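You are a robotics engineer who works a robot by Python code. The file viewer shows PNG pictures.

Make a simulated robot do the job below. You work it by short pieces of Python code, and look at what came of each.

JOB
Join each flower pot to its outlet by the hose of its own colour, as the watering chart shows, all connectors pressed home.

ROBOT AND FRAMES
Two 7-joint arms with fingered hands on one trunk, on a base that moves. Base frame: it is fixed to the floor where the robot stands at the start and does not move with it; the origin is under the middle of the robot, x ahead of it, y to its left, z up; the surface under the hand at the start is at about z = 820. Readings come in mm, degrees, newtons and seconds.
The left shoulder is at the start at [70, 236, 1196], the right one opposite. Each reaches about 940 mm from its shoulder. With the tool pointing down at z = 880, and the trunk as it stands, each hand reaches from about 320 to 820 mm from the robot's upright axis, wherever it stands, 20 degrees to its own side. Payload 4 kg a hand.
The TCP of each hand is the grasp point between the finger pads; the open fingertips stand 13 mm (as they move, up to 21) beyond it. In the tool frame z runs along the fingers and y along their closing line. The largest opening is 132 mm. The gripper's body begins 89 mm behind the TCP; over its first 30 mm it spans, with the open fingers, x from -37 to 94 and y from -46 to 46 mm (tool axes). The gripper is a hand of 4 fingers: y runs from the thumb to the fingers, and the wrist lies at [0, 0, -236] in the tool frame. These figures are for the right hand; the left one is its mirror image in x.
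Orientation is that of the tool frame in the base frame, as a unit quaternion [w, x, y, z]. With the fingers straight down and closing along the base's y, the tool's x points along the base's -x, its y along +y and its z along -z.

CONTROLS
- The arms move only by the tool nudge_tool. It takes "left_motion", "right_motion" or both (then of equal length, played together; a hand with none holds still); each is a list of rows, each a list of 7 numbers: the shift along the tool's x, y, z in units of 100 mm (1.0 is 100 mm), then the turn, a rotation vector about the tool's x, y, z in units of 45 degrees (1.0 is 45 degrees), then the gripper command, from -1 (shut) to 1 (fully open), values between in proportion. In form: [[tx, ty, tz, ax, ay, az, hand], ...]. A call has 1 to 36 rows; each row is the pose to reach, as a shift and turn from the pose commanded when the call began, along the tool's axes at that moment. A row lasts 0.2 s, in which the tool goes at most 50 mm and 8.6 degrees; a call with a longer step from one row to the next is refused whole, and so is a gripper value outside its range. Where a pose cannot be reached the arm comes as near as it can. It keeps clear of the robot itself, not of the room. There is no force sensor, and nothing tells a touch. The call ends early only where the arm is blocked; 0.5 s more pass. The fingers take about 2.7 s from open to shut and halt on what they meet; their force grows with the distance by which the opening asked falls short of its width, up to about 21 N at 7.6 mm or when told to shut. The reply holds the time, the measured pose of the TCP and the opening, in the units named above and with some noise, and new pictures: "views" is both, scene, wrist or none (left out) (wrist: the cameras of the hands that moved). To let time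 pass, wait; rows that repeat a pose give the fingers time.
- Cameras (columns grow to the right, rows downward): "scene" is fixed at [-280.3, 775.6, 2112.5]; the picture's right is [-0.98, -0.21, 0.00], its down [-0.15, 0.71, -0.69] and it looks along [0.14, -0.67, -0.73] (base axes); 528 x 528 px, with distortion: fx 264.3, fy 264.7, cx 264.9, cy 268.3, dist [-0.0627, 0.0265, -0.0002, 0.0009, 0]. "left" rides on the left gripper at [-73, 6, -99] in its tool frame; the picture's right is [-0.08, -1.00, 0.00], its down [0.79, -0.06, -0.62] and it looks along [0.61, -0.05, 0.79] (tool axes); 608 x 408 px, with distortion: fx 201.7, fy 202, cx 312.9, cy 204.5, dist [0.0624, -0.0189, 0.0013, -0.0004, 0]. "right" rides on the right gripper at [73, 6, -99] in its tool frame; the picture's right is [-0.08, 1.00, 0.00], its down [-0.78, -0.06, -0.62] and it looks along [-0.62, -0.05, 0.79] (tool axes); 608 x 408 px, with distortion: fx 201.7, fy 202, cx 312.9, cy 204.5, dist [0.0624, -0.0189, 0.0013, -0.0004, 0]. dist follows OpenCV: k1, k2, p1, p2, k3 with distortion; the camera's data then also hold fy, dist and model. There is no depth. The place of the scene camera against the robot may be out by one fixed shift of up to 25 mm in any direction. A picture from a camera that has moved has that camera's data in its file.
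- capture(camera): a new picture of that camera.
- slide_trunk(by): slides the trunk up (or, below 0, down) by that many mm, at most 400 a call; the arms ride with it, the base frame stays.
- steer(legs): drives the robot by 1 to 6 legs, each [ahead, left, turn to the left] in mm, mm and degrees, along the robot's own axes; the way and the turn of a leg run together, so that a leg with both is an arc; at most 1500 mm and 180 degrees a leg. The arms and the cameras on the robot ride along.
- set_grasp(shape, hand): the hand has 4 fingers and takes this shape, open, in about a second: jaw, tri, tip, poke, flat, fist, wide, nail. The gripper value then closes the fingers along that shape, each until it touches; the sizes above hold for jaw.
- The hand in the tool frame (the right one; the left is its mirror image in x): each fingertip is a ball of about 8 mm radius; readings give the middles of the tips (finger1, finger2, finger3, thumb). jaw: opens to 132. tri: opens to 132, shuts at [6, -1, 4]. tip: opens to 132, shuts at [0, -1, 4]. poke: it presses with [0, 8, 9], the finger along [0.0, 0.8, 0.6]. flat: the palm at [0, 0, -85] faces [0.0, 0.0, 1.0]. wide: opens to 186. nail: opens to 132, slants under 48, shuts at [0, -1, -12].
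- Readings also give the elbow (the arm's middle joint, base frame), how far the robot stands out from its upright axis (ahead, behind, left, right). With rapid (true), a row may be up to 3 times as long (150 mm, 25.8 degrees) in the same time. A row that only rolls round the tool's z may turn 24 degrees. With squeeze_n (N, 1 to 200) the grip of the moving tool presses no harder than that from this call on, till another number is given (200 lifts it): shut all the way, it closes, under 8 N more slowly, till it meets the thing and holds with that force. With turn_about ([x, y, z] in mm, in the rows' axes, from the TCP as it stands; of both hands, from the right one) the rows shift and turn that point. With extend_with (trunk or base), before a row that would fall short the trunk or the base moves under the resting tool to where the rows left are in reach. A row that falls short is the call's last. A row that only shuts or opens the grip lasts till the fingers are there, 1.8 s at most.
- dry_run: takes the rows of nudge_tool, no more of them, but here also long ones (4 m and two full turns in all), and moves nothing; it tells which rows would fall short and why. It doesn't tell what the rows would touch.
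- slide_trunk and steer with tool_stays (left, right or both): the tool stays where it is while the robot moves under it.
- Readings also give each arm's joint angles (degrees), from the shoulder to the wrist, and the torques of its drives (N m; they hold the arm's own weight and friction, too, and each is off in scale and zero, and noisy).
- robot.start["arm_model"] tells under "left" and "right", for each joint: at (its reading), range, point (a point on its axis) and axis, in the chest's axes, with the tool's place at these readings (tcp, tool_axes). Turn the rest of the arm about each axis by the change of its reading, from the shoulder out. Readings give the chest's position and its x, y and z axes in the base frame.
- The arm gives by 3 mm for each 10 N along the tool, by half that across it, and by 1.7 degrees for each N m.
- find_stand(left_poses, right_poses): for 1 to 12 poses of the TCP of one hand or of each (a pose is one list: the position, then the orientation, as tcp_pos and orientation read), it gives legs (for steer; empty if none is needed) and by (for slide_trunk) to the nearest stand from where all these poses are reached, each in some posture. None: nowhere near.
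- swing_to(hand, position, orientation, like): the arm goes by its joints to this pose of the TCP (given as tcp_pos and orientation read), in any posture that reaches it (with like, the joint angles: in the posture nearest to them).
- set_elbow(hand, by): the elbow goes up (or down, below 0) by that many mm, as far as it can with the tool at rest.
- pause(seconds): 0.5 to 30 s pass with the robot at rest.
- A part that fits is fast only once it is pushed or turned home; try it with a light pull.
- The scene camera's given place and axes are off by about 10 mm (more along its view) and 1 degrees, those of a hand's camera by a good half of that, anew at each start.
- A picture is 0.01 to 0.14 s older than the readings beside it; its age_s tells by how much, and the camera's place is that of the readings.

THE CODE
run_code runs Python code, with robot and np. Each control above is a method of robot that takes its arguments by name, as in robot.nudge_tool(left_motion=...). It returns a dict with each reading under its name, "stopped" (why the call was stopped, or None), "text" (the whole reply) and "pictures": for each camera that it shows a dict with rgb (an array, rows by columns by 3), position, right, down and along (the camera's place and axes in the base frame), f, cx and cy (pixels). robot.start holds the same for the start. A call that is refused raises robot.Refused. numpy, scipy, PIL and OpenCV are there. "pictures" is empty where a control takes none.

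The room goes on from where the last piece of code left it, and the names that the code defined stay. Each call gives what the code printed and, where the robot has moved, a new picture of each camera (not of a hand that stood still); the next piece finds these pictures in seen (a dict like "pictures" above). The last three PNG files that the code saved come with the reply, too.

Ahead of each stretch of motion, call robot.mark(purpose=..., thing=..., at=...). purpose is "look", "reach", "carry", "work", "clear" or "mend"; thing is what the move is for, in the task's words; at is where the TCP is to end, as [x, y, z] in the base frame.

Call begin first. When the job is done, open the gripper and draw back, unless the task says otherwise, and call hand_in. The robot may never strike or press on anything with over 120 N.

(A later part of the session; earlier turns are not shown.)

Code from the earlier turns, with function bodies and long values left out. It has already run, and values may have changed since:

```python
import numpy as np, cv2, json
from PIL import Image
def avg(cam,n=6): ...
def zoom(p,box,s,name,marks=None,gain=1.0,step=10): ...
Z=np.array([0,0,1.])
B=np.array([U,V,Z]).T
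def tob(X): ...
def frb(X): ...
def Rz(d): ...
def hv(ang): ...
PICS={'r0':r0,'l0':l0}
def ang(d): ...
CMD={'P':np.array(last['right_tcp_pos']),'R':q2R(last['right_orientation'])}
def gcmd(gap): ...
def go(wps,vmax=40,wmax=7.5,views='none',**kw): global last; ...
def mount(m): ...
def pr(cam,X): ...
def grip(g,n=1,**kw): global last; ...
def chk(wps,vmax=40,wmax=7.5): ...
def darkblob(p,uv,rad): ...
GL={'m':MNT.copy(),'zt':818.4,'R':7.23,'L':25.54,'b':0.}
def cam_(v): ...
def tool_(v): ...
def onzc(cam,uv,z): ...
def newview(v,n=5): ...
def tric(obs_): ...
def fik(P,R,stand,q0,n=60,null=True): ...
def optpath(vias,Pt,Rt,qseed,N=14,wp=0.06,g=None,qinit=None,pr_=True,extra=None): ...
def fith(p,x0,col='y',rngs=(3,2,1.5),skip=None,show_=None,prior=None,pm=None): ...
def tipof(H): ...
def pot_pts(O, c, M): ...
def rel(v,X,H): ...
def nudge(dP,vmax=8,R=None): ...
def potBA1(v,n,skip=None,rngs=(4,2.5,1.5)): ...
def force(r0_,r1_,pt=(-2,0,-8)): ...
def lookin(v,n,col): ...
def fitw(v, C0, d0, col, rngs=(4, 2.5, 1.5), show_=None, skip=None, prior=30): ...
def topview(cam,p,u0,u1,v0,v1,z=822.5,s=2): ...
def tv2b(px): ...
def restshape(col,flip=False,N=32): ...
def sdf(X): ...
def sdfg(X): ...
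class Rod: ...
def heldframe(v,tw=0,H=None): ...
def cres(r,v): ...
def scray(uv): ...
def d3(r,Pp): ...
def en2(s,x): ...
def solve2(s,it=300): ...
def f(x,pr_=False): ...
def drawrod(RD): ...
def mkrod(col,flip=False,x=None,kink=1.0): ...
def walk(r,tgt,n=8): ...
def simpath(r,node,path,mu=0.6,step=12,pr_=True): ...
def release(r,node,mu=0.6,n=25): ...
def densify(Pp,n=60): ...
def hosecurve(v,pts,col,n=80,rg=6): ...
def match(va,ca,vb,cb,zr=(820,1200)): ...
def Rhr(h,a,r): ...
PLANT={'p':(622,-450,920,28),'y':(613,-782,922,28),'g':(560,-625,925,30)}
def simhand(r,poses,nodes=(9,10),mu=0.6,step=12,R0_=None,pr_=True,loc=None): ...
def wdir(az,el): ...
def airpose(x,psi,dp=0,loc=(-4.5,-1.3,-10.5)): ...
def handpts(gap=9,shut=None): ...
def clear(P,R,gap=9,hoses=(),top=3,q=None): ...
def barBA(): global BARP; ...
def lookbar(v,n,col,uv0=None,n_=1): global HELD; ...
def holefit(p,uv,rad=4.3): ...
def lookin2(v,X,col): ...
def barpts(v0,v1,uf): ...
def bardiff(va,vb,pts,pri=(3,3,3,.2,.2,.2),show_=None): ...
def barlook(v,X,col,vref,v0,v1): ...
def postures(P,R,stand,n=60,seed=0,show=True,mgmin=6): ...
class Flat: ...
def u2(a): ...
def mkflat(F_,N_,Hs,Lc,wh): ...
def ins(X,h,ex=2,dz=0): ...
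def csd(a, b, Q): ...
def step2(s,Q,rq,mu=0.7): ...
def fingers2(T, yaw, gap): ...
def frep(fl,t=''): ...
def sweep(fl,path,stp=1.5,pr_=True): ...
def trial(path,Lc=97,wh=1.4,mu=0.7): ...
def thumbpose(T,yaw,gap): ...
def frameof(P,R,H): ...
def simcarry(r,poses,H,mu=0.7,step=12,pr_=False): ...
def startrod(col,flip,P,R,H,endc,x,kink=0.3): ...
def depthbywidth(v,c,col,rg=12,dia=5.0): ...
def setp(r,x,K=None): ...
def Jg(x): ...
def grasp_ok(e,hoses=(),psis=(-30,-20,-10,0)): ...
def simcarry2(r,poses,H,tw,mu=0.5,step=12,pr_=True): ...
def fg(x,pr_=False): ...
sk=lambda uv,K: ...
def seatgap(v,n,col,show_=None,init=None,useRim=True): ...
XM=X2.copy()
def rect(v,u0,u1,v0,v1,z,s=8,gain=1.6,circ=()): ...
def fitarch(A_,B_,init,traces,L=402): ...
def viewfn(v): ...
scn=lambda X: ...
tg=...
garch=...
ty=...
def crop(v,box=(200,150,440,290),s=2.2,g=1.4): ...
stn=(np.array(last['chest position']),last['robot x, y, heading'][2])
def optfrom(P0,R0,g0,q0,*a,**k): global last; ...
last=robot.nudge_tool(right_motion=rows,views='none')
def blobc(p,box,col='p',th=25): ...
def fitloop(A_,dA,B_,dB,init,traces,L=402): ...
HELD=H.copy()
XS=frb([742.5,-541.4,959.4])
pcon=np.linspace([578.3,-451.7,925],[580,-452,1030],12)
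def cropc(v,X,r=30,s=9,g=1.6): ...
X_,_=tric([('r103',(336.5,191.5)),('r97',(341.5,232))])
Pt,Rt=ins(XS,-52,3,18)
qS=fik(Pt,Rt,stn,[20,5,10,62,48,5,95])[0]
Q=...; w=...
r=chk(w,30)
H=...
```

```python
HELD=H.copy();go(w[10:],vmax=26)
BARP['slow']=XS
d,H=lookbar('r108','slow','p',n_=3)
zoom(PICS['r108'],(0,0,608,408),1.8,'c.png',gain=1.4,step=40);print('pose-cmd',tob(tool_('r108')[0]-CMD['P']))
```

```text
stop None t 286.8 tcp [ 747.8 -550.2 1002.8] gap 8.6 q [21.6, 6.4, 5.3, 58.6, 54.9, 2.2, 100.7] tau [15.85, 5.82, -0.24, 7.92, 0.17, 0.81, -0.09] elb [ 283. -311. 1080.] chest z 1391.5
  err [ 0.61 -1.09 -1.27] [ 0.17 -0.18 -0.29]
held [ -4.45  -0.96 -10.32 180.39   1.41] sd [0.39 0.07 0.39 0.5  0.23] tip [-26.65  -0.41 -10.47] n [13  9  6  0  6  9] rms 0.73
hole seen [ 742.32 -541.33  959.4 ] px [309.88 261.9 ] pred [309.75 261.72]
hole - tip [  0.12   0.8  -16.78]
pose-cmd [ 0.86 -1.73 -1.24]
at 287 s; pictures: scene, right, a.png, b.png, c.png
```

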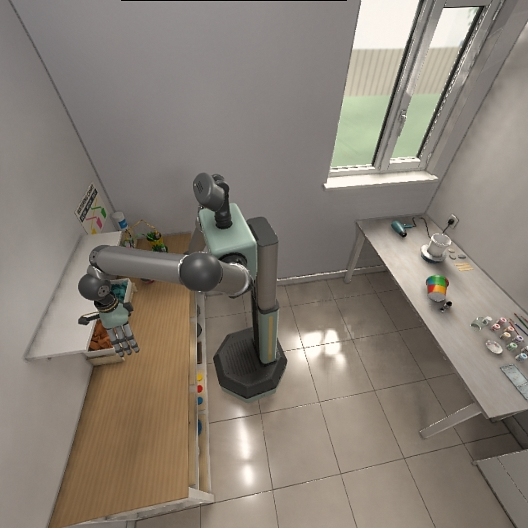

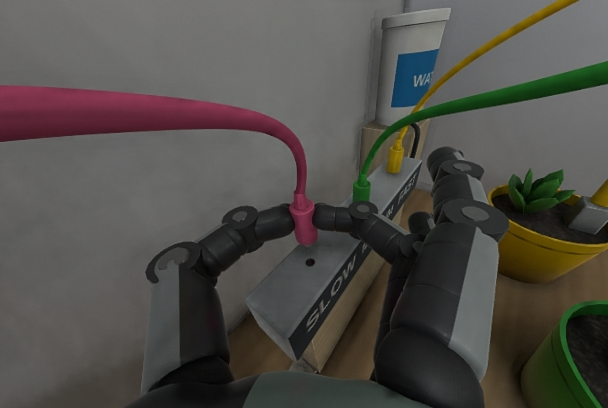

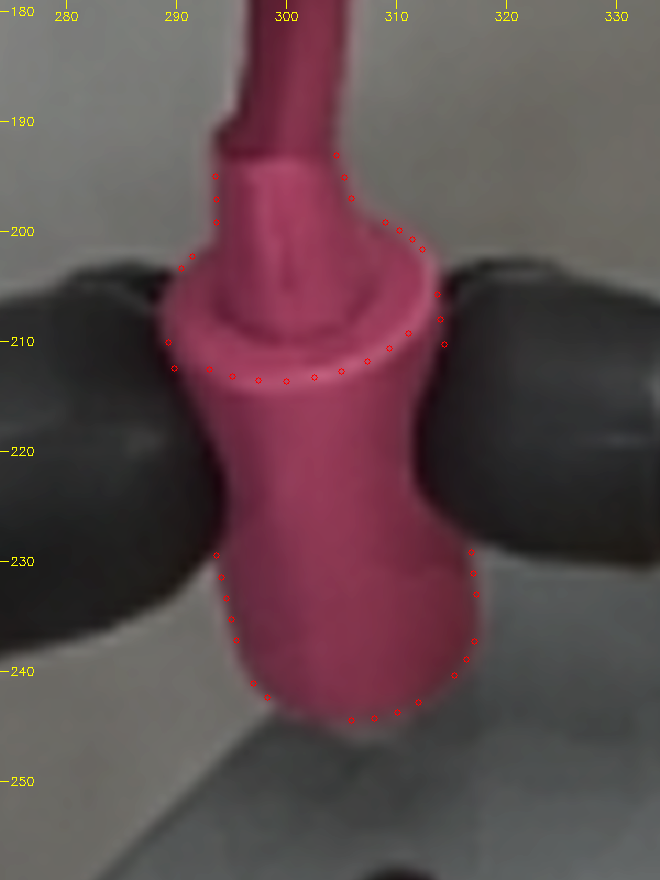

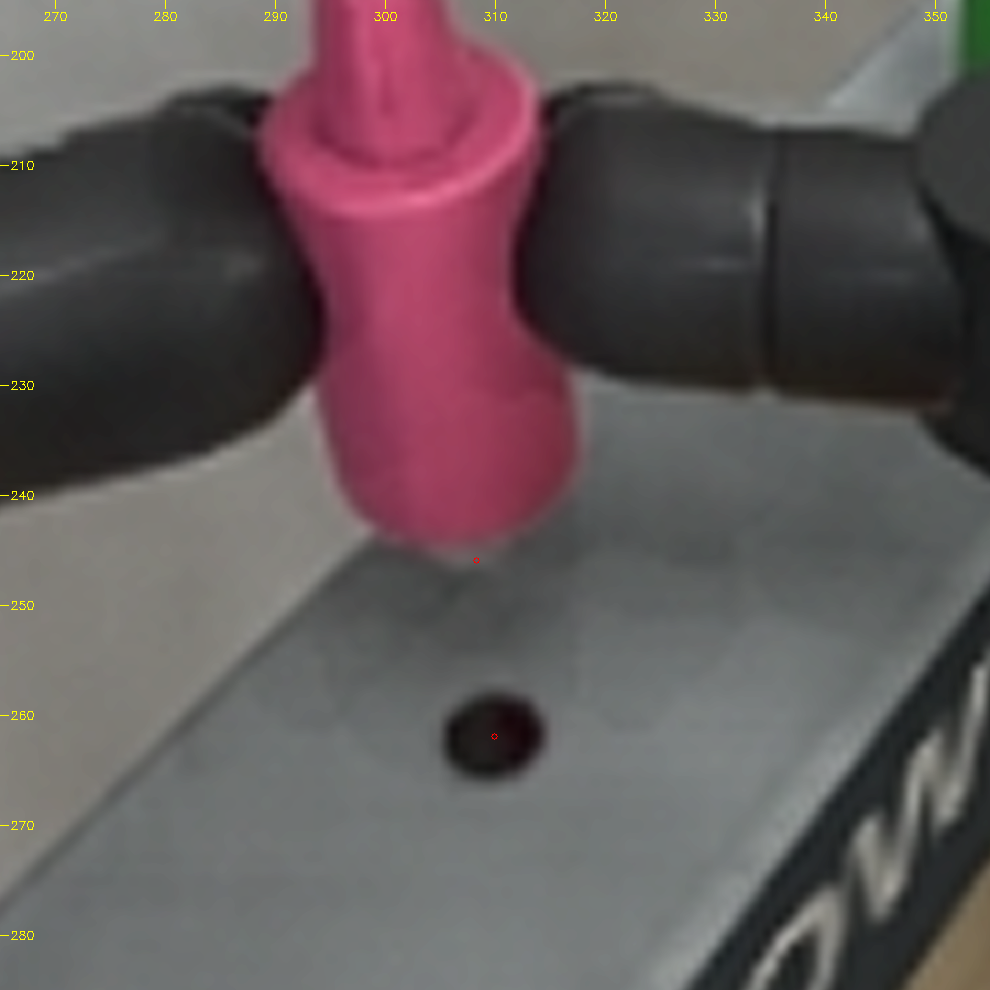

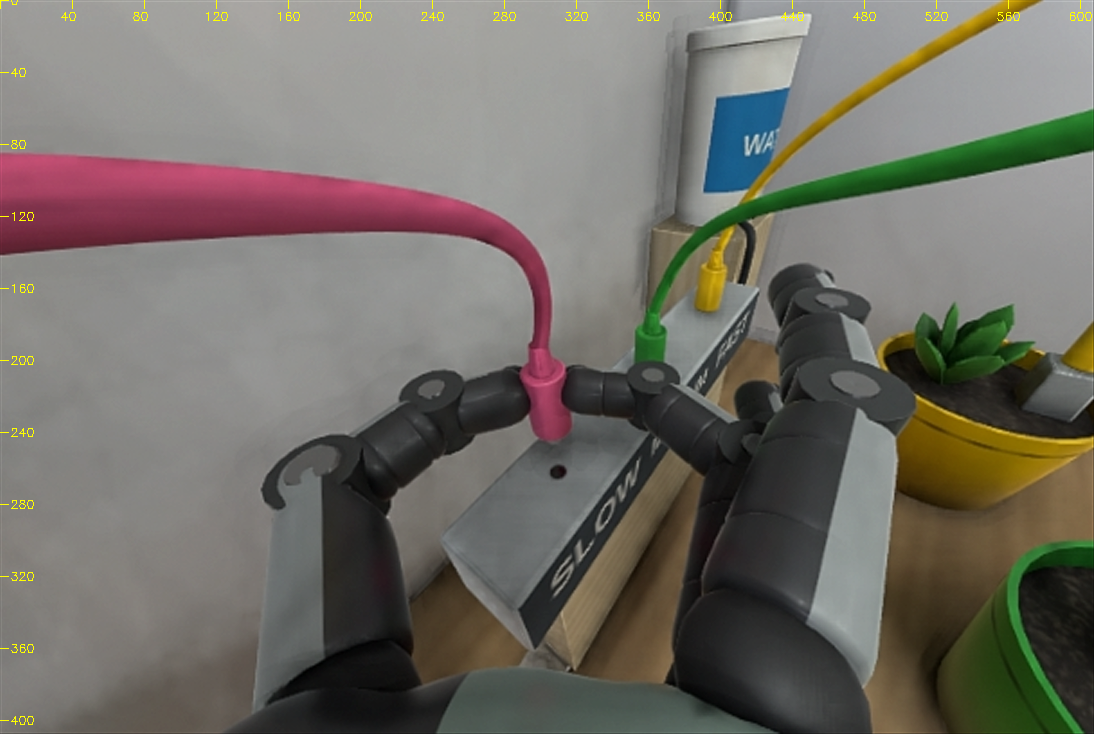

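```python
HELD=H.copy()
robot.mark(purpose='work',thing='press pink connector into the SLOW outlet',at=[float(x) for x in CMD['P']-Z*27])
nudge(frb([-0.3,0.9,-11.6]),vmax=7);r_free=last
p=newview('r109',4);H=fith(p,HELD,col='p',rngs=(2,1.5),prior=[0.5,1,0.5,1,1.5],skip=lambda uv,K:K==3)
u0=pr(cam_('r109'),XS)[0];uv,ax_=holefit(p,darkblob(p,u0,6));X2=onzc(cam_('r109'),uv,959.4);d=rel('r109',X2,H);print(u0,uv,ax_,tob(X2),'hole-tip',d,'along/left',frb(d)@hv(-52),frb(d)@hv(38))
zoom(p,(285,225,335,275),18,'b.png',gain=2,marks=np.vstack([uv,pr(mount(GL['m']),tipof(H))]))
print('pose-cmd',tob(tool_('r109')[0]-CMD['P']))
```

```text
stop None t 287.8 tcp [ 747.2 -547.5  992.5] gap 8.6 q [22.2, 5.8, 5.7, 56.0, 54.9, 4.0, 101.9] tau [16.19, 6.48, 0.27, 7.15, 0.0, 0.99, -0.06] elb [ 284. -306. 1087.] chest z 1391.5
  err [0.31 0.66 0.03] [ 0.06 -0.19 -0.39]
held [ -4.48  -0.97 -10.17 180.28   1.4 ] sd [0.3  0.1  0.4  0.71 0.33] tip [-26.69  -0.43 -10.28] n [7 0 6 0 6 9] rms 0.60
[308.46 248.33] [310.26 248.91] [ 7.54 10.12] [ 741.13 -541.72  959.4 ] hole-tip [ 0.5  -1.89 -5.56] along/left 1.7916065526295524 -0.7704354147424554
pose-cmd [-0.51 -0.14 -0.81]
at 288 s; pictures: scene, right, b.png
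```

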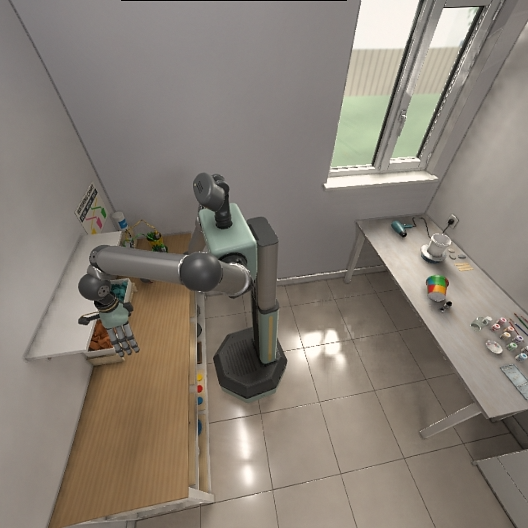

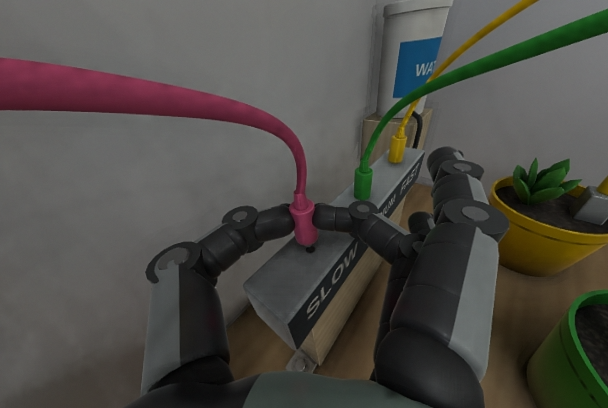

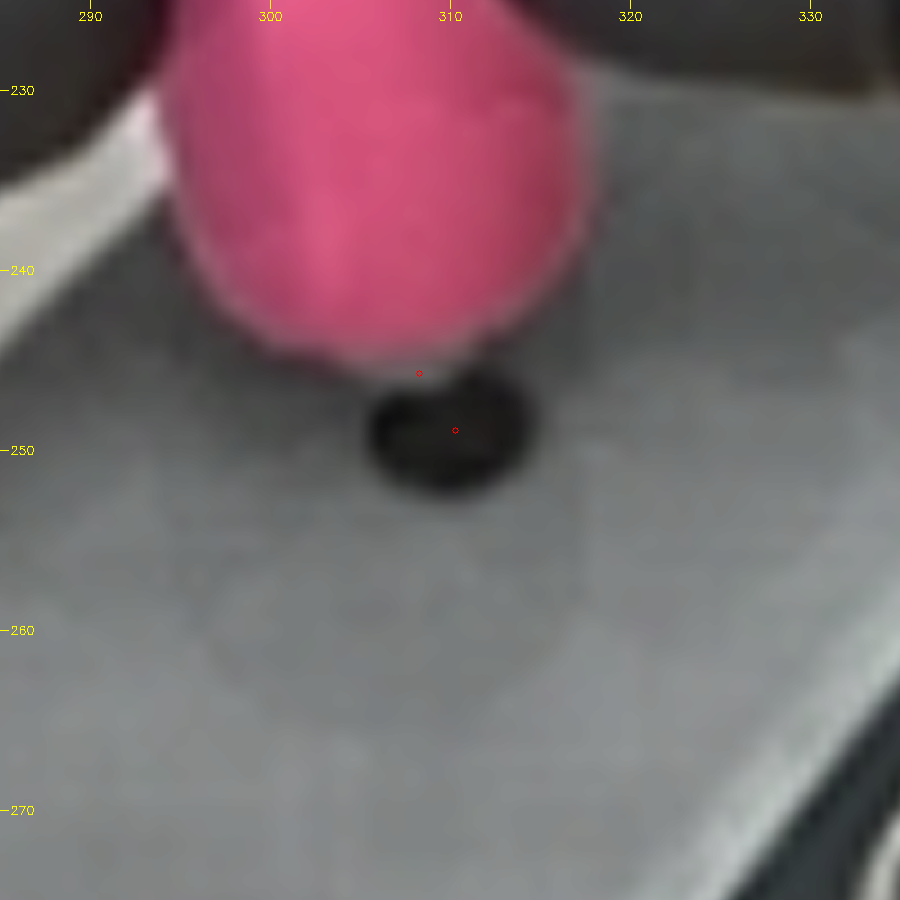

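```python
XS2=X2.copy()
nudge(hv(-52)*0.4+hv(38)*-0.9-Z*9.8,vmax=5);force(r_free,last)
d,H=barlook('r110',XS2,'p','r109',-575,-508);print('along/left',frb(d)@hv(-52),frb(d)@hv(38))
```

```text
stop None t 288.9 tcp [ 747.6 -549.4  983.4] gap 8.6 q [22.8, 5.7, 6.3, 53.6, 54.5, 5.5, 103.1] tau [15.35, 5.06, 0.54, 5.94, 0.03, 0.23, -0.11] elb [ 289. -307. 1087.] chest z 1392.4
  err [ 1.15 -0.37  0.73] [-0.01 -0.14 -0.32]
force on hand [ 0.9 -0.1  2.9]
held [ -4.28  -0.98 -10.15 180.57   1.12] sd [0.33 0.14 0.49 0.9  0.47] tip [-26.48  -0.54 -10.38] n [5 0 8 0 6 9] rms 0.41
view err [-0.33 -0.17 -0.53] rms 0.041 hole - tip [ 1.06 -0.97  1.43]
along/left 1.4157203442648105 0.2353687073843677
at 289 s; pictures: scene, right, b.png
```

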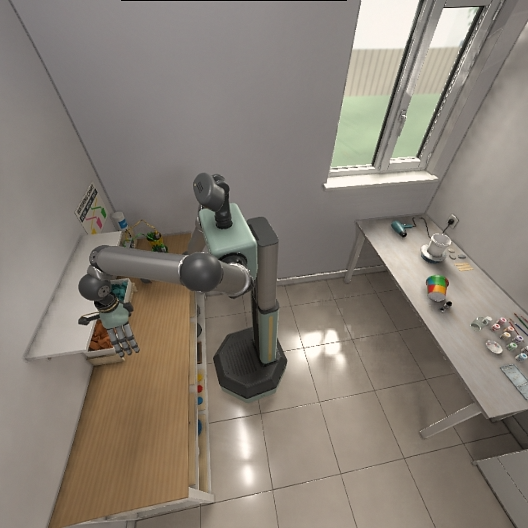

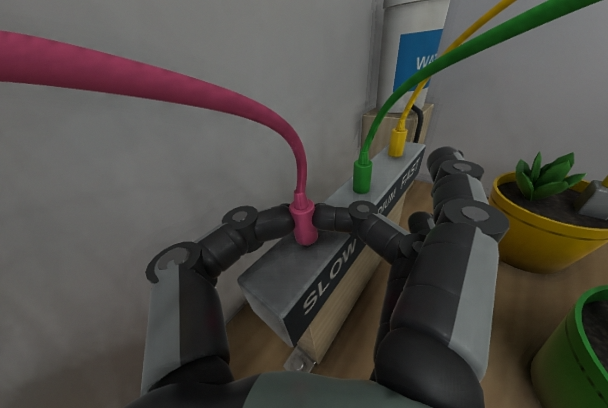

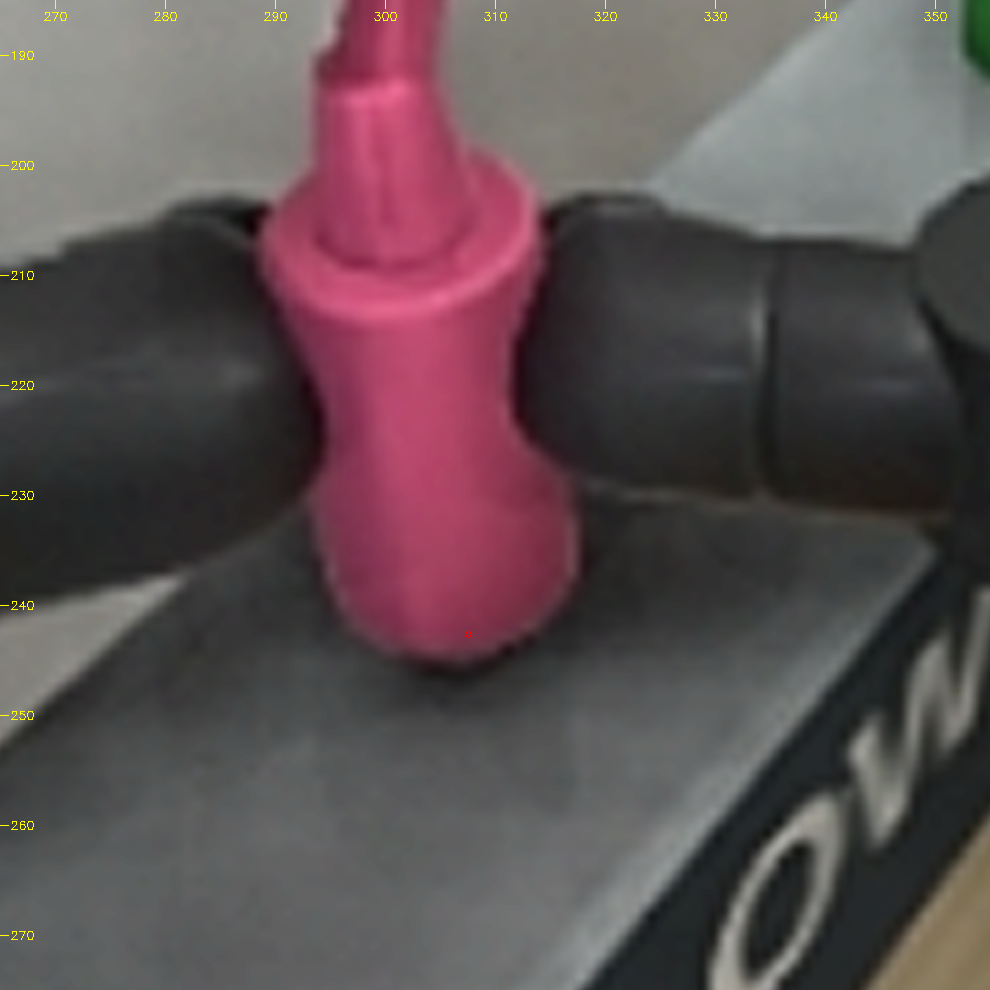

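```python
nudge(hv(38)*0.2-Z*18,vmax=5);force(r_free,last);e1=last['right_tcp_pos'][2]-CMD['P'][2]
d,H=barlook('r111',XS2,'p','r109',-575,-508);print('along/left',frb(d)@hv(-52),frb(d)@hv(38))
```

```text
stop None t 290.1 tcp [ 747.6 -548.8  975.3] gap 8.7 q [24.8, 5.4, 7.5, 48.5, 54.2, 8.8, 105.2] tau [6.63, -0.6, 1.33, -0.51, -1.89, -3.35, -0.16] elb [ 297. -304. 1092.] chest z 1393.6
  err [ 1.05  0.13 10.63] [-0.15 -0.86 -0.32]
t: 290.1
left_tcp_pos: [266.4, 446.7, 1360.6]
left_orientation: [0.0, -0.287, 0.958, -0.001]
left_finger_gap: 131.8
left_shape: jaw
left_fingertips: [[-23.4, 73.8, 5.3], [0.1, 73.6, 4.9], [22.9, 73.5, 4.8], [0.0, -76.7, 4.1]]
left_joint angles: [-18.7, 146.0, 35.1, 104.2, -76.1, 50.5, -131.9]
left_joint torques: [11.51, 7.05, 5.78, -3.97, 0.23, 0.22, 0.0]
left_elbow: [-26.9, 384.4, 1666.9]
right_tcp_pos: [904.1, -206.8, 975.3]
right_orientation: [0.171, 0.679, -0.182, 0.69]
right_finger_gap: 8.7
right_shape: nail
right_fingertips: [[23.0, 78.1, 2.5], [0.3, 10.7, -11.5], [-23.0, 77.2, 2.5], [-0
force on hand [-1.8 -0.5 19.3]
held [ -3.49  -1.35  -9.65 180.17  -0.03] sd [0.62 0.21 0.65 1.52 0.9 ] tip [-25.7   -1.36  -9.72] n [4 3 2 0 4 0] rms 1.13
view err [-1.8   1.65  0.26] rms 0.056 hole - tip [-0.3  -1.05  9.09]
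along/left 0.6401187246638206 -0.8784786652910695
at 290 s; pictures: scene, right, b.png
```

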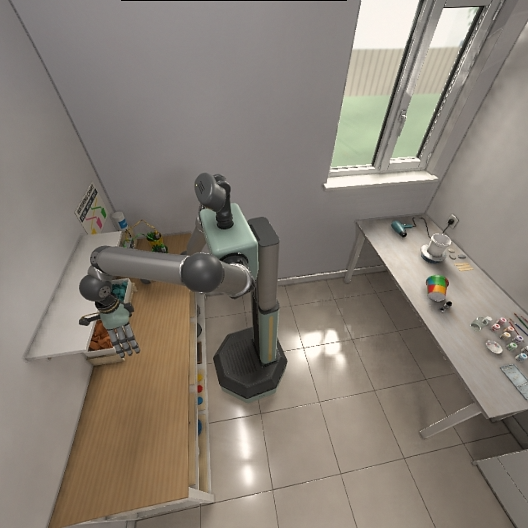

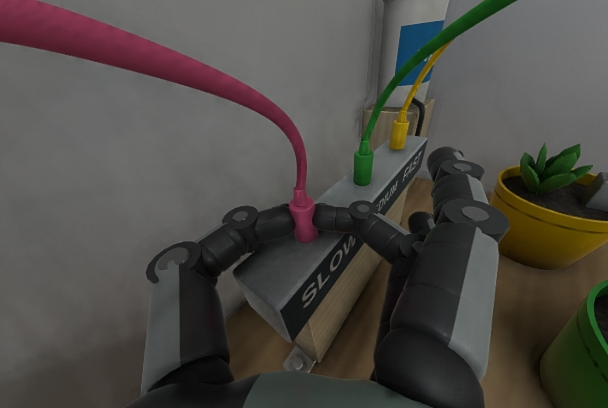

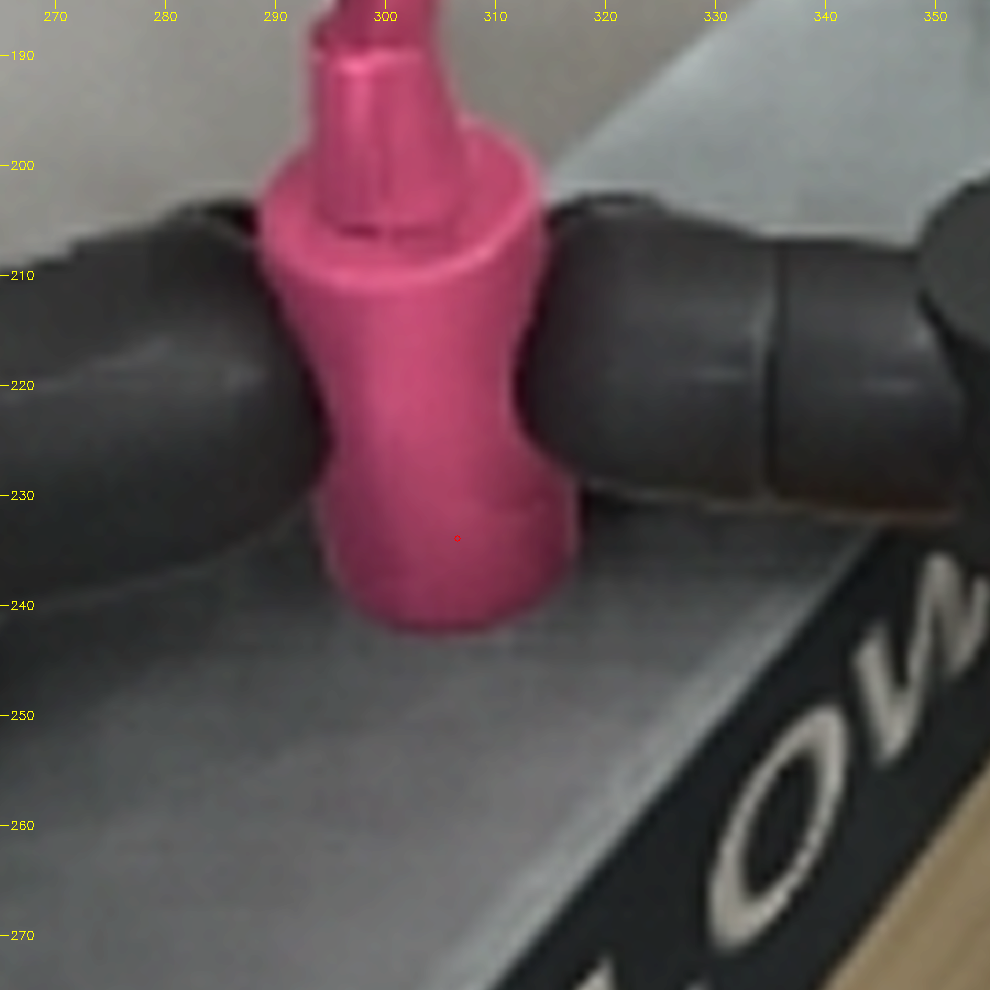

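```python
nudge(Z*(e1+5.5),vmax=6);force(r_free,last)
HELD=np.array([-3.9,-1,-10.1,180.4,1.1]);d,H=barlook('r112',XS2,'p','r109',-575,-508);print('along/left',frb(d)@hv(-52),frb(d)@hv(38))
ims=[rect(v,712,772,-572,-512,959.4,6,gain=2,circ=[(*tob(XS2)[:2],7.12)]) for v in ('r109','r111','r112')]
Image.fromarray(np.hstack(ims)).save('a.png')
s_=avg('scene',6);zoom(s_,(105,210,195,300),11,'c.png',gain=1.4,step=10)
```

```text
stop None t 290.9 tcp [ 747.4 -548.7  977.1] gap 8.6 q [22.9, 6.2, 4.7, 52.6, 55.5, 4.6, 104.4] tau [19.94, 8.07, -1.3, 10.35, 0.26, 2.38, -0.01] elb [ 290. -306. 1084.] chest z 1390.7
  err [ 0.77  0.25 -3.7 ] [ 0.29  0.24 -0.31]
force on hand [ 0.2 -1.6 -6.5]
held [ -3.72  -0.84 -10.22 181.33   1.23] sd [0.31 0.15 0.35 0.55 0.57] tip [-25.92  -0.37 -10.74] n [4 2 7 0 6 9] rms 0.44
view err [-1.53  0.7   0.04] rms 0.047 hole - tip [ 1.46 -1.62  7.98]
along/left 2.170706704908811 0.15123968822061823
at 291 s; pictures: scene, right, left, b.png, a.png, c.png
```

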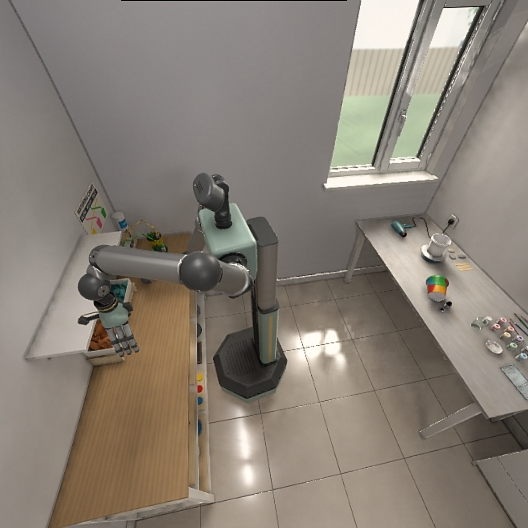

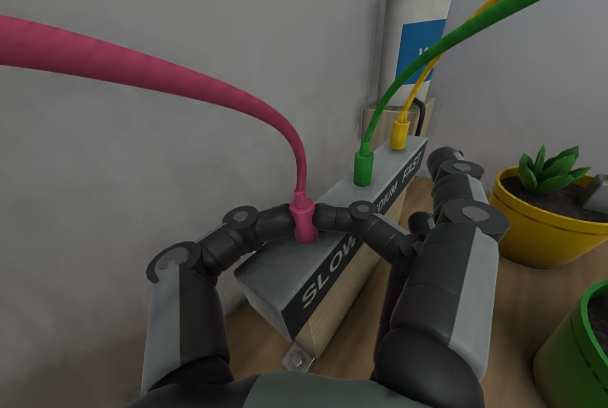

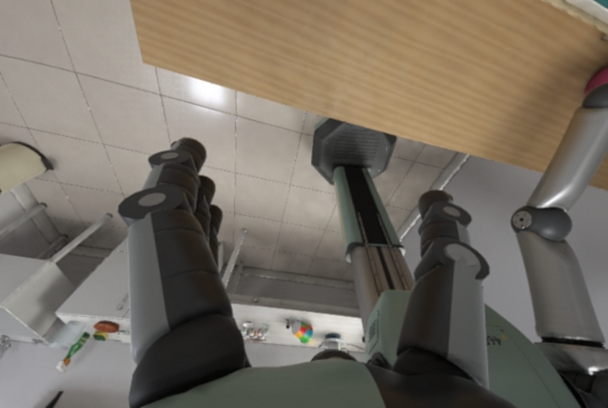

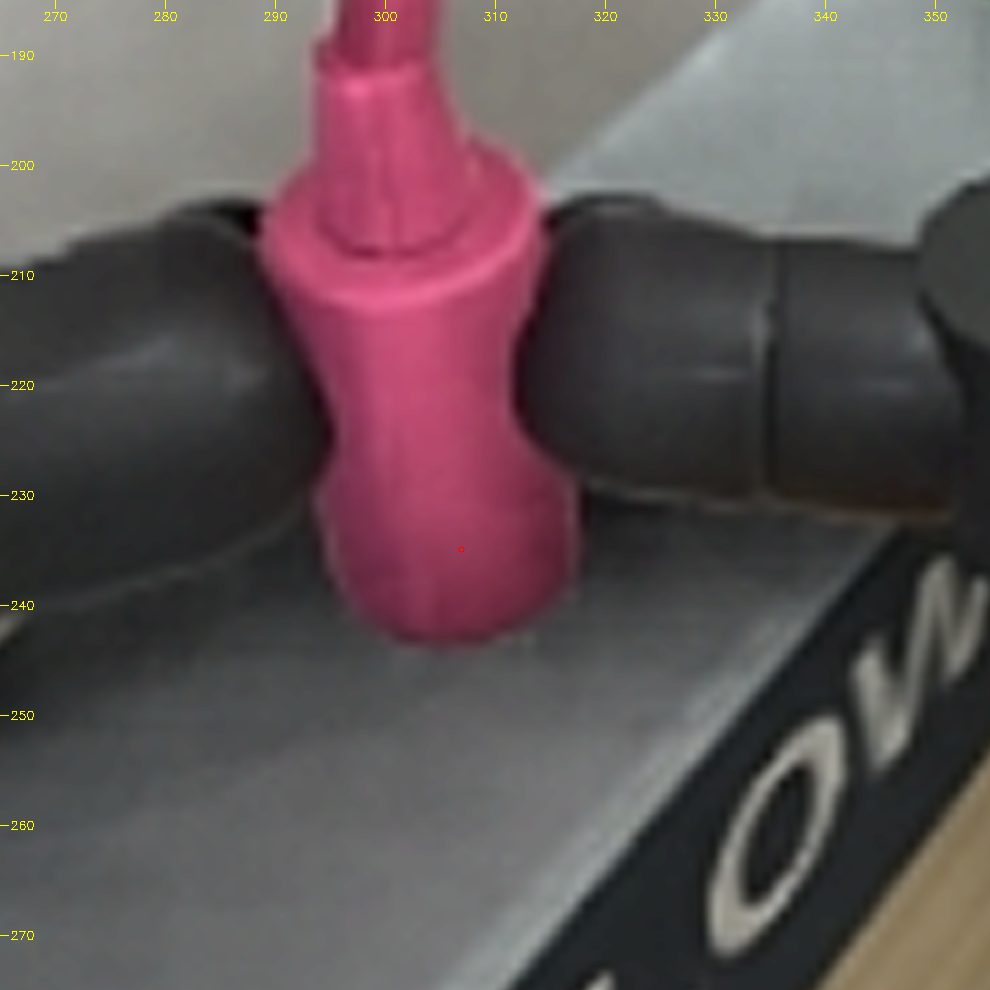

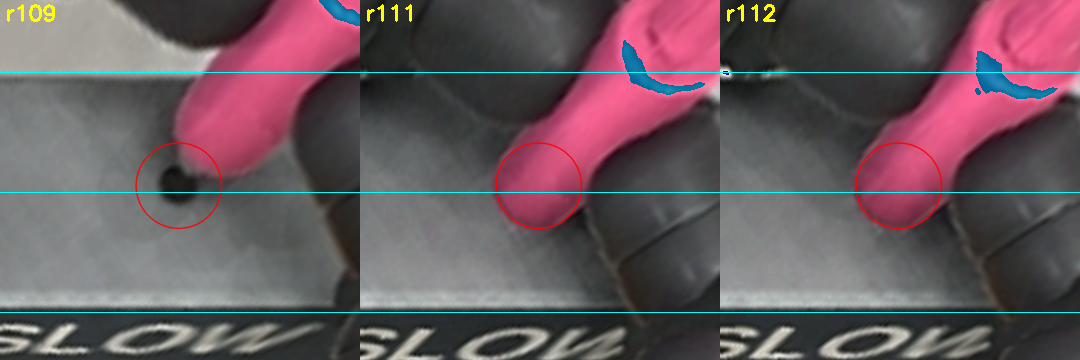

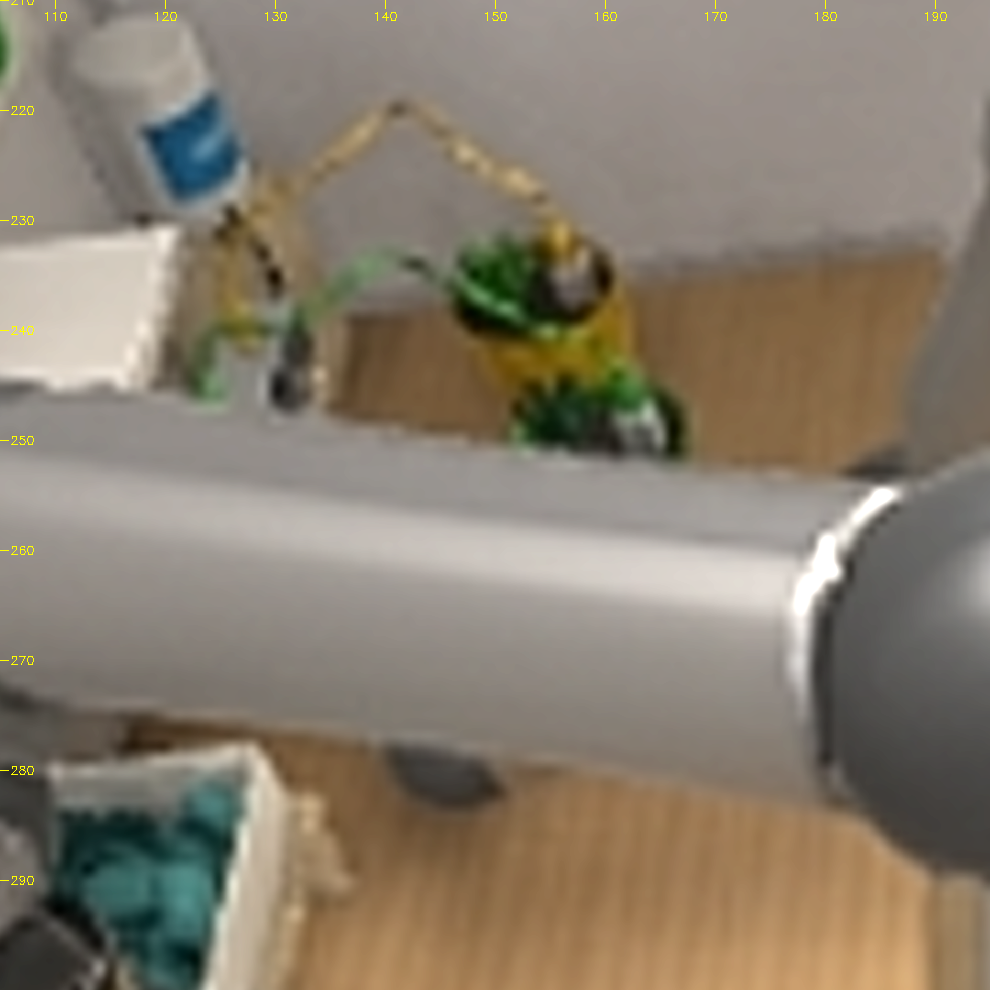

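```python
tpk=[(301,170),(298,145),(285,120),(255,103),(200,83),(120,60),(10,40)]
parch=fitloop([578.3,-451.7,959],[0,0,1],[741.5,-541.5,994],[0,0,-1],[(592,-450,1012),(615,-440,1060),(650,-425,1098),(690,-428,1098),(722,-455,1068),(733,-505,1042)],
  [(viewfn('r112'),tpk,0.3)],L=402)
print(parch[::14].round())
P0=CMD['P']-Z*4;R0=CMD['R'];g30=gcmd(30)
def Rhh(h): return Rz(h+52)@R0
wo=[(P0-hv(-52)*22+Z*2,R0,g30),(P0-hv(-52)*48+Z*3+hv(38)*3,R0,g30),(frb([713,-482,981]),Rhh(-49),g30),(frb([712,-452,986]),Rhh(-43),g30),(frb([710,-415,998]),Rhh(-36),g30),(frb([702,-370,1008]),Rhh(-30),g30),(frb([680,-325,1012]),Rhh(-25),g30),(frb([635,-300,1012]),Rhh(-20),g30)]
q=np.array(last['right_joint angles'])
for P,R,g in wo:
    q=fik(P,R,stn,q,null=False)[0];print(tob(P).round(),q.round(),clear(P,R,30,[garch,parch],4,q))
```

```text
cost 1.7918357345824751
[[ 578. -452.  959.]
 [ 576. -448.  987.]
 [ 573. -439. 1013.]
 [ 576. -424. 1037.]
 [ 587. -409. 1057.]
 [ 609. -398. 1072.]
 [ 635. -395. 1080.]
 [ 662. -402. 1080.]
 [ 686. -418. 1076.]
 [ 702. -439. 1071.]
 [ 711. -465. 1064.]
 [ 714. -492. 1055.]
 [ 717. -516. 1042.]
 [ 730. -534. 1024.]
 [ 741. -541. 1000.]]
[ 733. -532.  979.] [ 21.   5.   4.  56.  57.   5. 103.] [('bar', 11, [0, -39, -18]), ('pplant', 14, [-42, 0, -140]), ('ppot', 14, [-42, 0, -140]), ('hose1', 23, [76, 6, -105])]
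[ 719. -509.  980.] [ 18.   3.   2.  60.  59.   4. 102.] [('ppot', 15, [-42, 0, -140]), ('bar', 16, [0, -24, -13]), ('hose1', 19, [76, 6, -105]), ('pplant', 21, [-20, 24, -105])]
[ 713. -482.  981.] [ 15.   2.  -0.  65.  59.   3. 100.] [('hose1', 5, [76, 6, -105]), ('ppot', 20, [-42, 0, -140]), ('bins', 20, [-20, -24, -125]), ('pplant', 26, [-23, 46, -80])]
[ 712. -452.  986.] [10.  3. -4. 72. 56.  1. 99.] [('hose1', -2, [76, 6, -105]), ('bins', 15, [-20, -24, -105]), ('pplant', 31, [-23, 54, -71]), ('ppot', 33, [-42, 0, -140])]
[ 710. -415.  998.] [ 6.  4. -7. 80. 53. -1. 97.] [('hose1', 16, [76, 6, -105]), ('bins', 30, [-20, -24, -105]), ('pplant', 44, [-23, 71, -51]), ('psock', 52, [-23, 62, -61])]
[ 702. -370. 1008.] [  2.   4. -11.  86.  51.  -2.  95.] [('hose1', 28, [23, 62, -61]), ('bins', 46, [0, -58, -45]), ('pplant', 57, [-23, 95, -22]), ('psock', 66, [-23, 87, -32])]
[ 680. -325. 1012.] [ -2.   4. -15.  92.  50.  -2.  93.] [('hose1', 26, [23, 87, -32]), ('bins', 51, [0, -54, -37]), ('pplant', 66, [-23, 103, -12]), ('psock', 71, [-23, 103, -12])]
[ 635. -300. 1012.] [-10.   6. -18. 101.  49.  -1.  93.] [('hose1', 16, [23, 103, -12]), ('bins', 69, [0, -46, -20]), ('psock', 73, [-23, 103, -12]), ('ppot', 75, [-23, 95, -22])]
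at 291 s; pictures: none, as the robot has not moved
```

```python
nudge(-Z*12,vmax=7);force(r_free,last);e1=last['right_tcp_pos'][2]-CMD['P'][2]
P0=CMD['P']+Z*(e1+0.8);R0=CMD['R']
wo=[(P0-hv(-52)*22+Z*1,R0,g30),(P0-hv(-52)*48+hv(38)*2,R0,g30),(frb([711,-482,976]),Rhh(-48),g30),(frb([706,-452,978]),Rhh(-42),g30),(frb([702,-425,986]),Rhh(-36),g30)]
for P,R,g in wo: print(tob(P).round(),clear(P,R,30,[garch,parch],3))
robot.mark(purpose='clear',thing='pink connector in the SLOW outlet',at=[float(x) for x in wo[-1][0]])
go([(P0,R0,gcmd(14))],vmax=8);grip(g30)
go(wo,vmax=18)
p=newview('r113',5);zoom(p,(0,0,608,408),1.8,'a.png',gain=1.5,step=40)
c_=pr(cam_('r113'),XM)[0].astype(int);zoom(p,(c_[0]-70,c_[1]-55,c_[0]+50,c_[1]+50),9,'b.png',gain=1.6)
```

```text
stop None t 291.7 tcp [ 747.3 -549.9  976.9] gap 8.7 q [24.1, 6.1, 5.5, 49.5, 55.3, 7.0, 106.0] tau [12.81, 2.73, 0.05, 3.63, -0.94, -1.09, -0.13] elb [ 293. -306. 1090.] chest z 1391.5
  err [ 0.7  -0.91  8.1 ] [-0.18 -0.63 -0.32]
t: 291.7
left_tcp_pos: [268.0, 446.0, 1360.5]
left_orientation: [-0.001, -0.288, 0.958, -0.001]
left_finger_gap: 131.8
left_shape: jaw
left_fingertips: [[-23.4, 73.8, 5.3], [0.1, 73.6, 4.9], [22.9, 73.5, 4.8], [0.0, -76.7, 4.1]]
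left_joint angles: [-18.4, 145.9, 35.0, 104.3, -76.3, 50.6, -132.0]
left_joint torques: [11.65, 6.89, 5.27, -4.05, 0.27, 0.2, -0.09]
left_elbow: [-29.1, 382.1, 1664.9]
right_tcp_pos: [904.2, -207.9, 976.9]
right_orientation: [0.172, 0.68, -0.181, 0.689]
right_finger_gap: 8.7
right_shape: nail
right_fingertips: [[23.0, 78.1, 2.5], [0.3, 10.7, -11.5], [-23.0, 77.2, 2.5],
force on hand [-0.5 -1.   9. ]
[ 733. -532.  979.] [('bar', 11, [0, -39, -18]), ('pplant', 14, [-42, 0, -140]), ('ppot', 14, [-42, 0, -140])]
[ 719. -510.  978.] [('ppot', 13, [-42, 0, -140]), ('bar', 14, [0, -24, -13]), ('pplant', 19, [-20, 24, -105])]
[ 711. -482.  976.] [('hose1', 10, [76, 6, -105]), ('ppot', 15, [-42, 0, -140]), ('pplant', 21, [-23, 46, -80])]
[ 706. -452.  978.] [('hose1', 3, [76, 6, -105]), ('bins', 19, [0, -43, -85]), ('pplant', 23, [-23, 54, -71])]
[ 702. -425.  986.] [('hose1', 10, [76, 6, -105]), ('bins', 23, [0, -51, -65]), ('pplant', 32, [-23, 71, -51])]
stop None t 292.7 tcp [ 745.9 -549.7  979.4] gap 12.7 q [22.9, 6.1, 5.1, 52.4, 55.3, 5.3, 104.6] tau [17.32, 6.9, 0.1, 7.56, 0.28, 1.09, -0.09] elb [ 290. -308. 1088.] chest z 1391.6
  err [-0.65 -0.77  1.7 ] [ 0.11 -0.13 -0.22]
stop None t 293.9 tcp [ 745.8 -550.1  979.1] gap 29.3 q [22.9, 6.1, 5.1, 52.4, 55.3, 5.2, 104.6] tau [16.28, 5.4, 0.05, 7.25, 0.2, 0.9, -0.12] elb [ 290. -308. 1088.] chest z 1391.6
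[[23.0, 102.7, -12.9], [-0.3, 23.4, -11.0], [-22.3, 101.5, -12.2], [-0.1, -25.5, -13.2]]
stop None t 296.7 tcp [ 700.7 -427.7  986.5] gap 29.4 q [4.0, 5.1, -6.8, 80.3, 52.4, -0.4, 98.7] tau [11.15, 3.72, 0.86, 8.39, 0.06, 0.85, -0.12] elb [ 179. -314. 1049.] chest z 1391.3
  err [-1.33 -2.7   0.5 ] [-0.2  -0.01 -0.38]
at 297 s; pictures: scene, right, a.png, b.png
```

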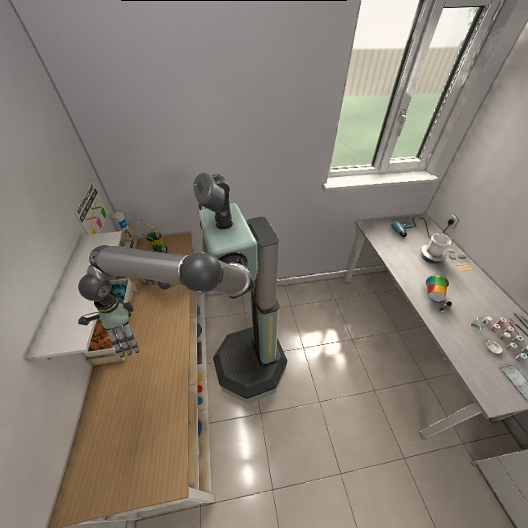

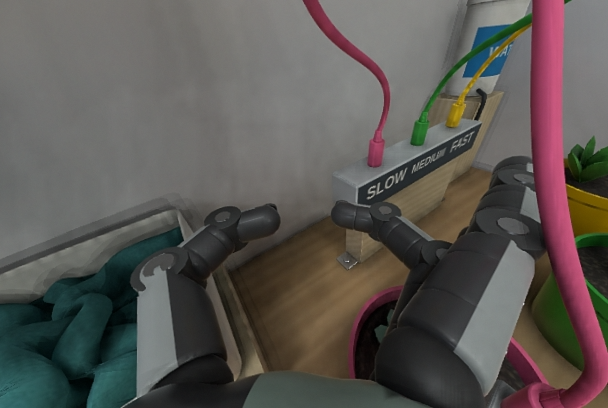

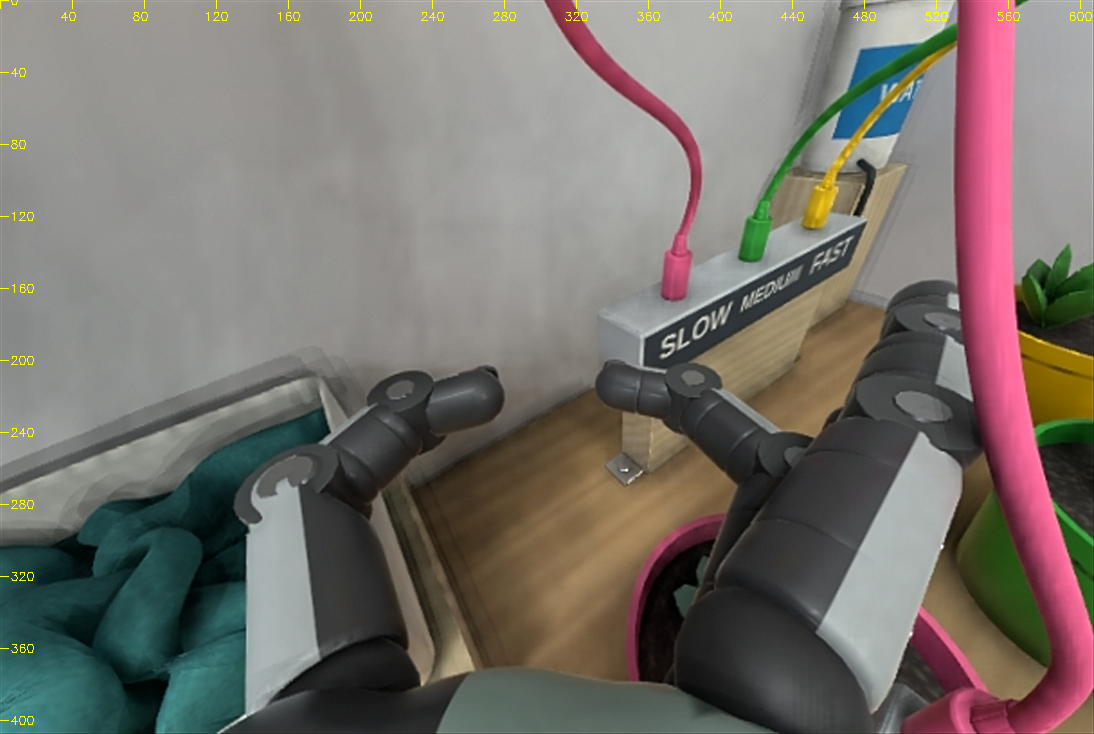

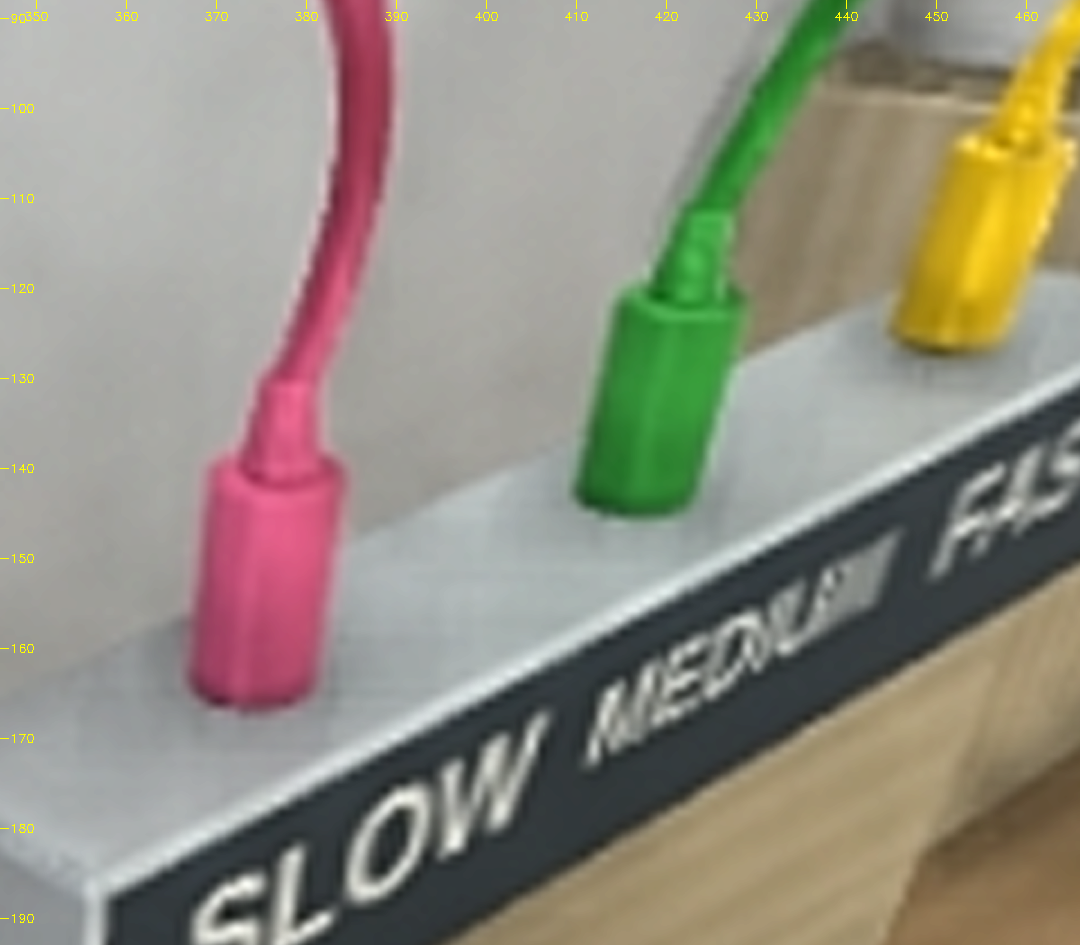

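```python
for col,v_ in (('p',-541.5),('g',-616.1),('y',-690.8)):
    fitw('r113',np.array([742.0,v_,973.]),[0,-89.5],col,prior=np.array([3,.3,10,30,1]))
parch=fitloop([578.3,-451.7,959],[0,0,1],[741.5,-541.5,994],[0,0,-1],[(580,-440,1012),(595,-420,1060),(635,-410,1098),(680,-425,1098),(710,-465,1068),(720,-515,1042)],
  [(viewfn('r112'),tpk,0.3),(viewfn('r113'),[(383,115),(386,95),(378,73),(355,55),(330,35),(310,5),(547,5),(546,100),(550,180),(563,260),(585,320),(597,360),(588,390)],0.3),(viewfn('r108'),[(300,165),(290,135),(260,118),(150,111),(10,112)],0.1)],L=402)
print(parch[::14].round())
gv=viewfn('r96');tg96=[(488,135),(499,115),(495,103),(510,88),(550,79),(585,92),(600,130),(604,190)]
garch=fitloop([510.4,-626.7,959],[0,0,1],[742,-616,994],[0,0,-1],[(520,-615,1005),(548,-585,1045),(585,-572,1090),(640,-560,1082),(690,-580,1062),(725,-612,1030)],
   [(scn,tg,3),(viewfn('r91'),[(316,130),(316,105),(308,82),(290,60),(268,32),(252,5)],0.5),(gv,tg96,0.5),(viewfn('r112'),[(372,120),(385,90),(420,58),(470,30),(530,3)],0.3)])
print(garch[::14].round())
yel=fitloop([567.1,-782.9,959],[0,0,1],[741.5,-690.8,995],[0,0,-1],[(570,-762,1005),(590,-742,1050),(595,-710,1102),(637,-663,1105),(685,-675,1075),(722,-690,1040)],
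   [(scn,ty,3),(viewfn('r91'),[(388,120),(397,98),(410,68),(432,35),(462,3)],0.5),(viewfn('r89'),[(412,140),(430,110),(460,70),(495,35),(530,5)],0.5),(viewfn('r84'),[(556,127),(568,105),(573,70),(585,30),(597,3),(405,38),(415,20),(430,2)],0.3),(viewfn('r108'),[(410,120),(430,88),(470,57),(520,28),(570,3)],0.5)])
print(yel[::14].round())
vs=[]
for v in PICS:
    if v.startswith('r') and int(''.join(c for c in v if c.isdigit()))>=59:
        fn=viewfn(v);q,okk=fn(yel[:70]@B.T);inn=okk&(q[:,0]>0)&(q[:,0]<608)&(q[:,1]>0)&(q[:,1]<408);vs.append((v,int(inn.sum())))
print([x for x in vs if x[1]>20])
```

```text
free [ 743.   -541.44  972.35   -1.01  -89.92] sd [ 0.23  0.28  0.19 29.95  0.4 ] [28 13  8  4  6  9] rms 0.54
free [ 742.97 -616.14  972.43    0.21  -89.81] sd [ 0.17  0.29  0.15 29.77  0.39] [28 13  8  3  6  9] rms 0.56
free [ 742.49 -691.    974.61   -9.45  -88.85] sd [ 0.18  0.38  0.16 27.41  0.55] [28 13  8  4  6  9] rms 0.78
cost 811.6073392302711
[[ 578. -452.  959.]
 [ 581. -446.  983.]
 [ 583. -436. 1006.]
 [ 584. -428. 1033.]
 [ 591. -420. 1059.]
 [ 613. -409. 1077.]
 [ 636. -407. 1093.]
 [ 645. -422. 1113.]
 [ 655. -442. 1123.]
 [ 683. -451. 1108.]
 [ 715. -460. 1081.]
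 [ 727. -484. 1061.]
 [ 728. -513. 1046.]
 [ 734. -534. 1026.]
 [ 741. -541. 1000.]]
cost 21.01127936898986
[[ 510. -627.  959.]
 [ 521. -623.  982.]
 [ 543. -616. 1000.]
 [ 563. -612. 1021.]
 [ 576. -607. 1046.]
 [ 583. -594. 1074.]
 [ 591. -575. 1095.]
 [ 607. -558. 1100.]
 [ 628. -549. 1091.]
 [ 649. -555. 1077.]
 [ 669. -570. 1063.]
 [ 690. -588. 1054.]
 [ 711. -602. 1043.]
 [ 730. -612. 1025.]
 [ 742. -616. 1000.]]
cost 28.274277602701485
[[ 567. -783.  959.]
 [ 567. -773.  984.]
 [ 571. -757. 1007.]
 [ 584. -749. 1029.]
 [ 596. -744. 1054.]
 [ 596. -732. 1079.]
 [ 593. -714. 1100.]
 [ 603. -692. 1110.]
 [ 623. -673. 1108.]
 [ 647. -665. 1097.]
 [ 671. -668. 1082.]
 [ 692. -679. 1068.]
 [ 712. -689. 1052.]
 [ 730. -692. 1029.]
 [ 741. -691. 1001.]]
[('r59', 70), ('r70', 70), ('r71', 70), ('r72', 70), ('r73', 58), ('r74', 49), ('r75', 45), ('r76', 40), ('r77', 41), ('r78', 40), ('r79', 48), ('r84', 66)]
at 297 s; pictures: none, as the robot has not moved
```

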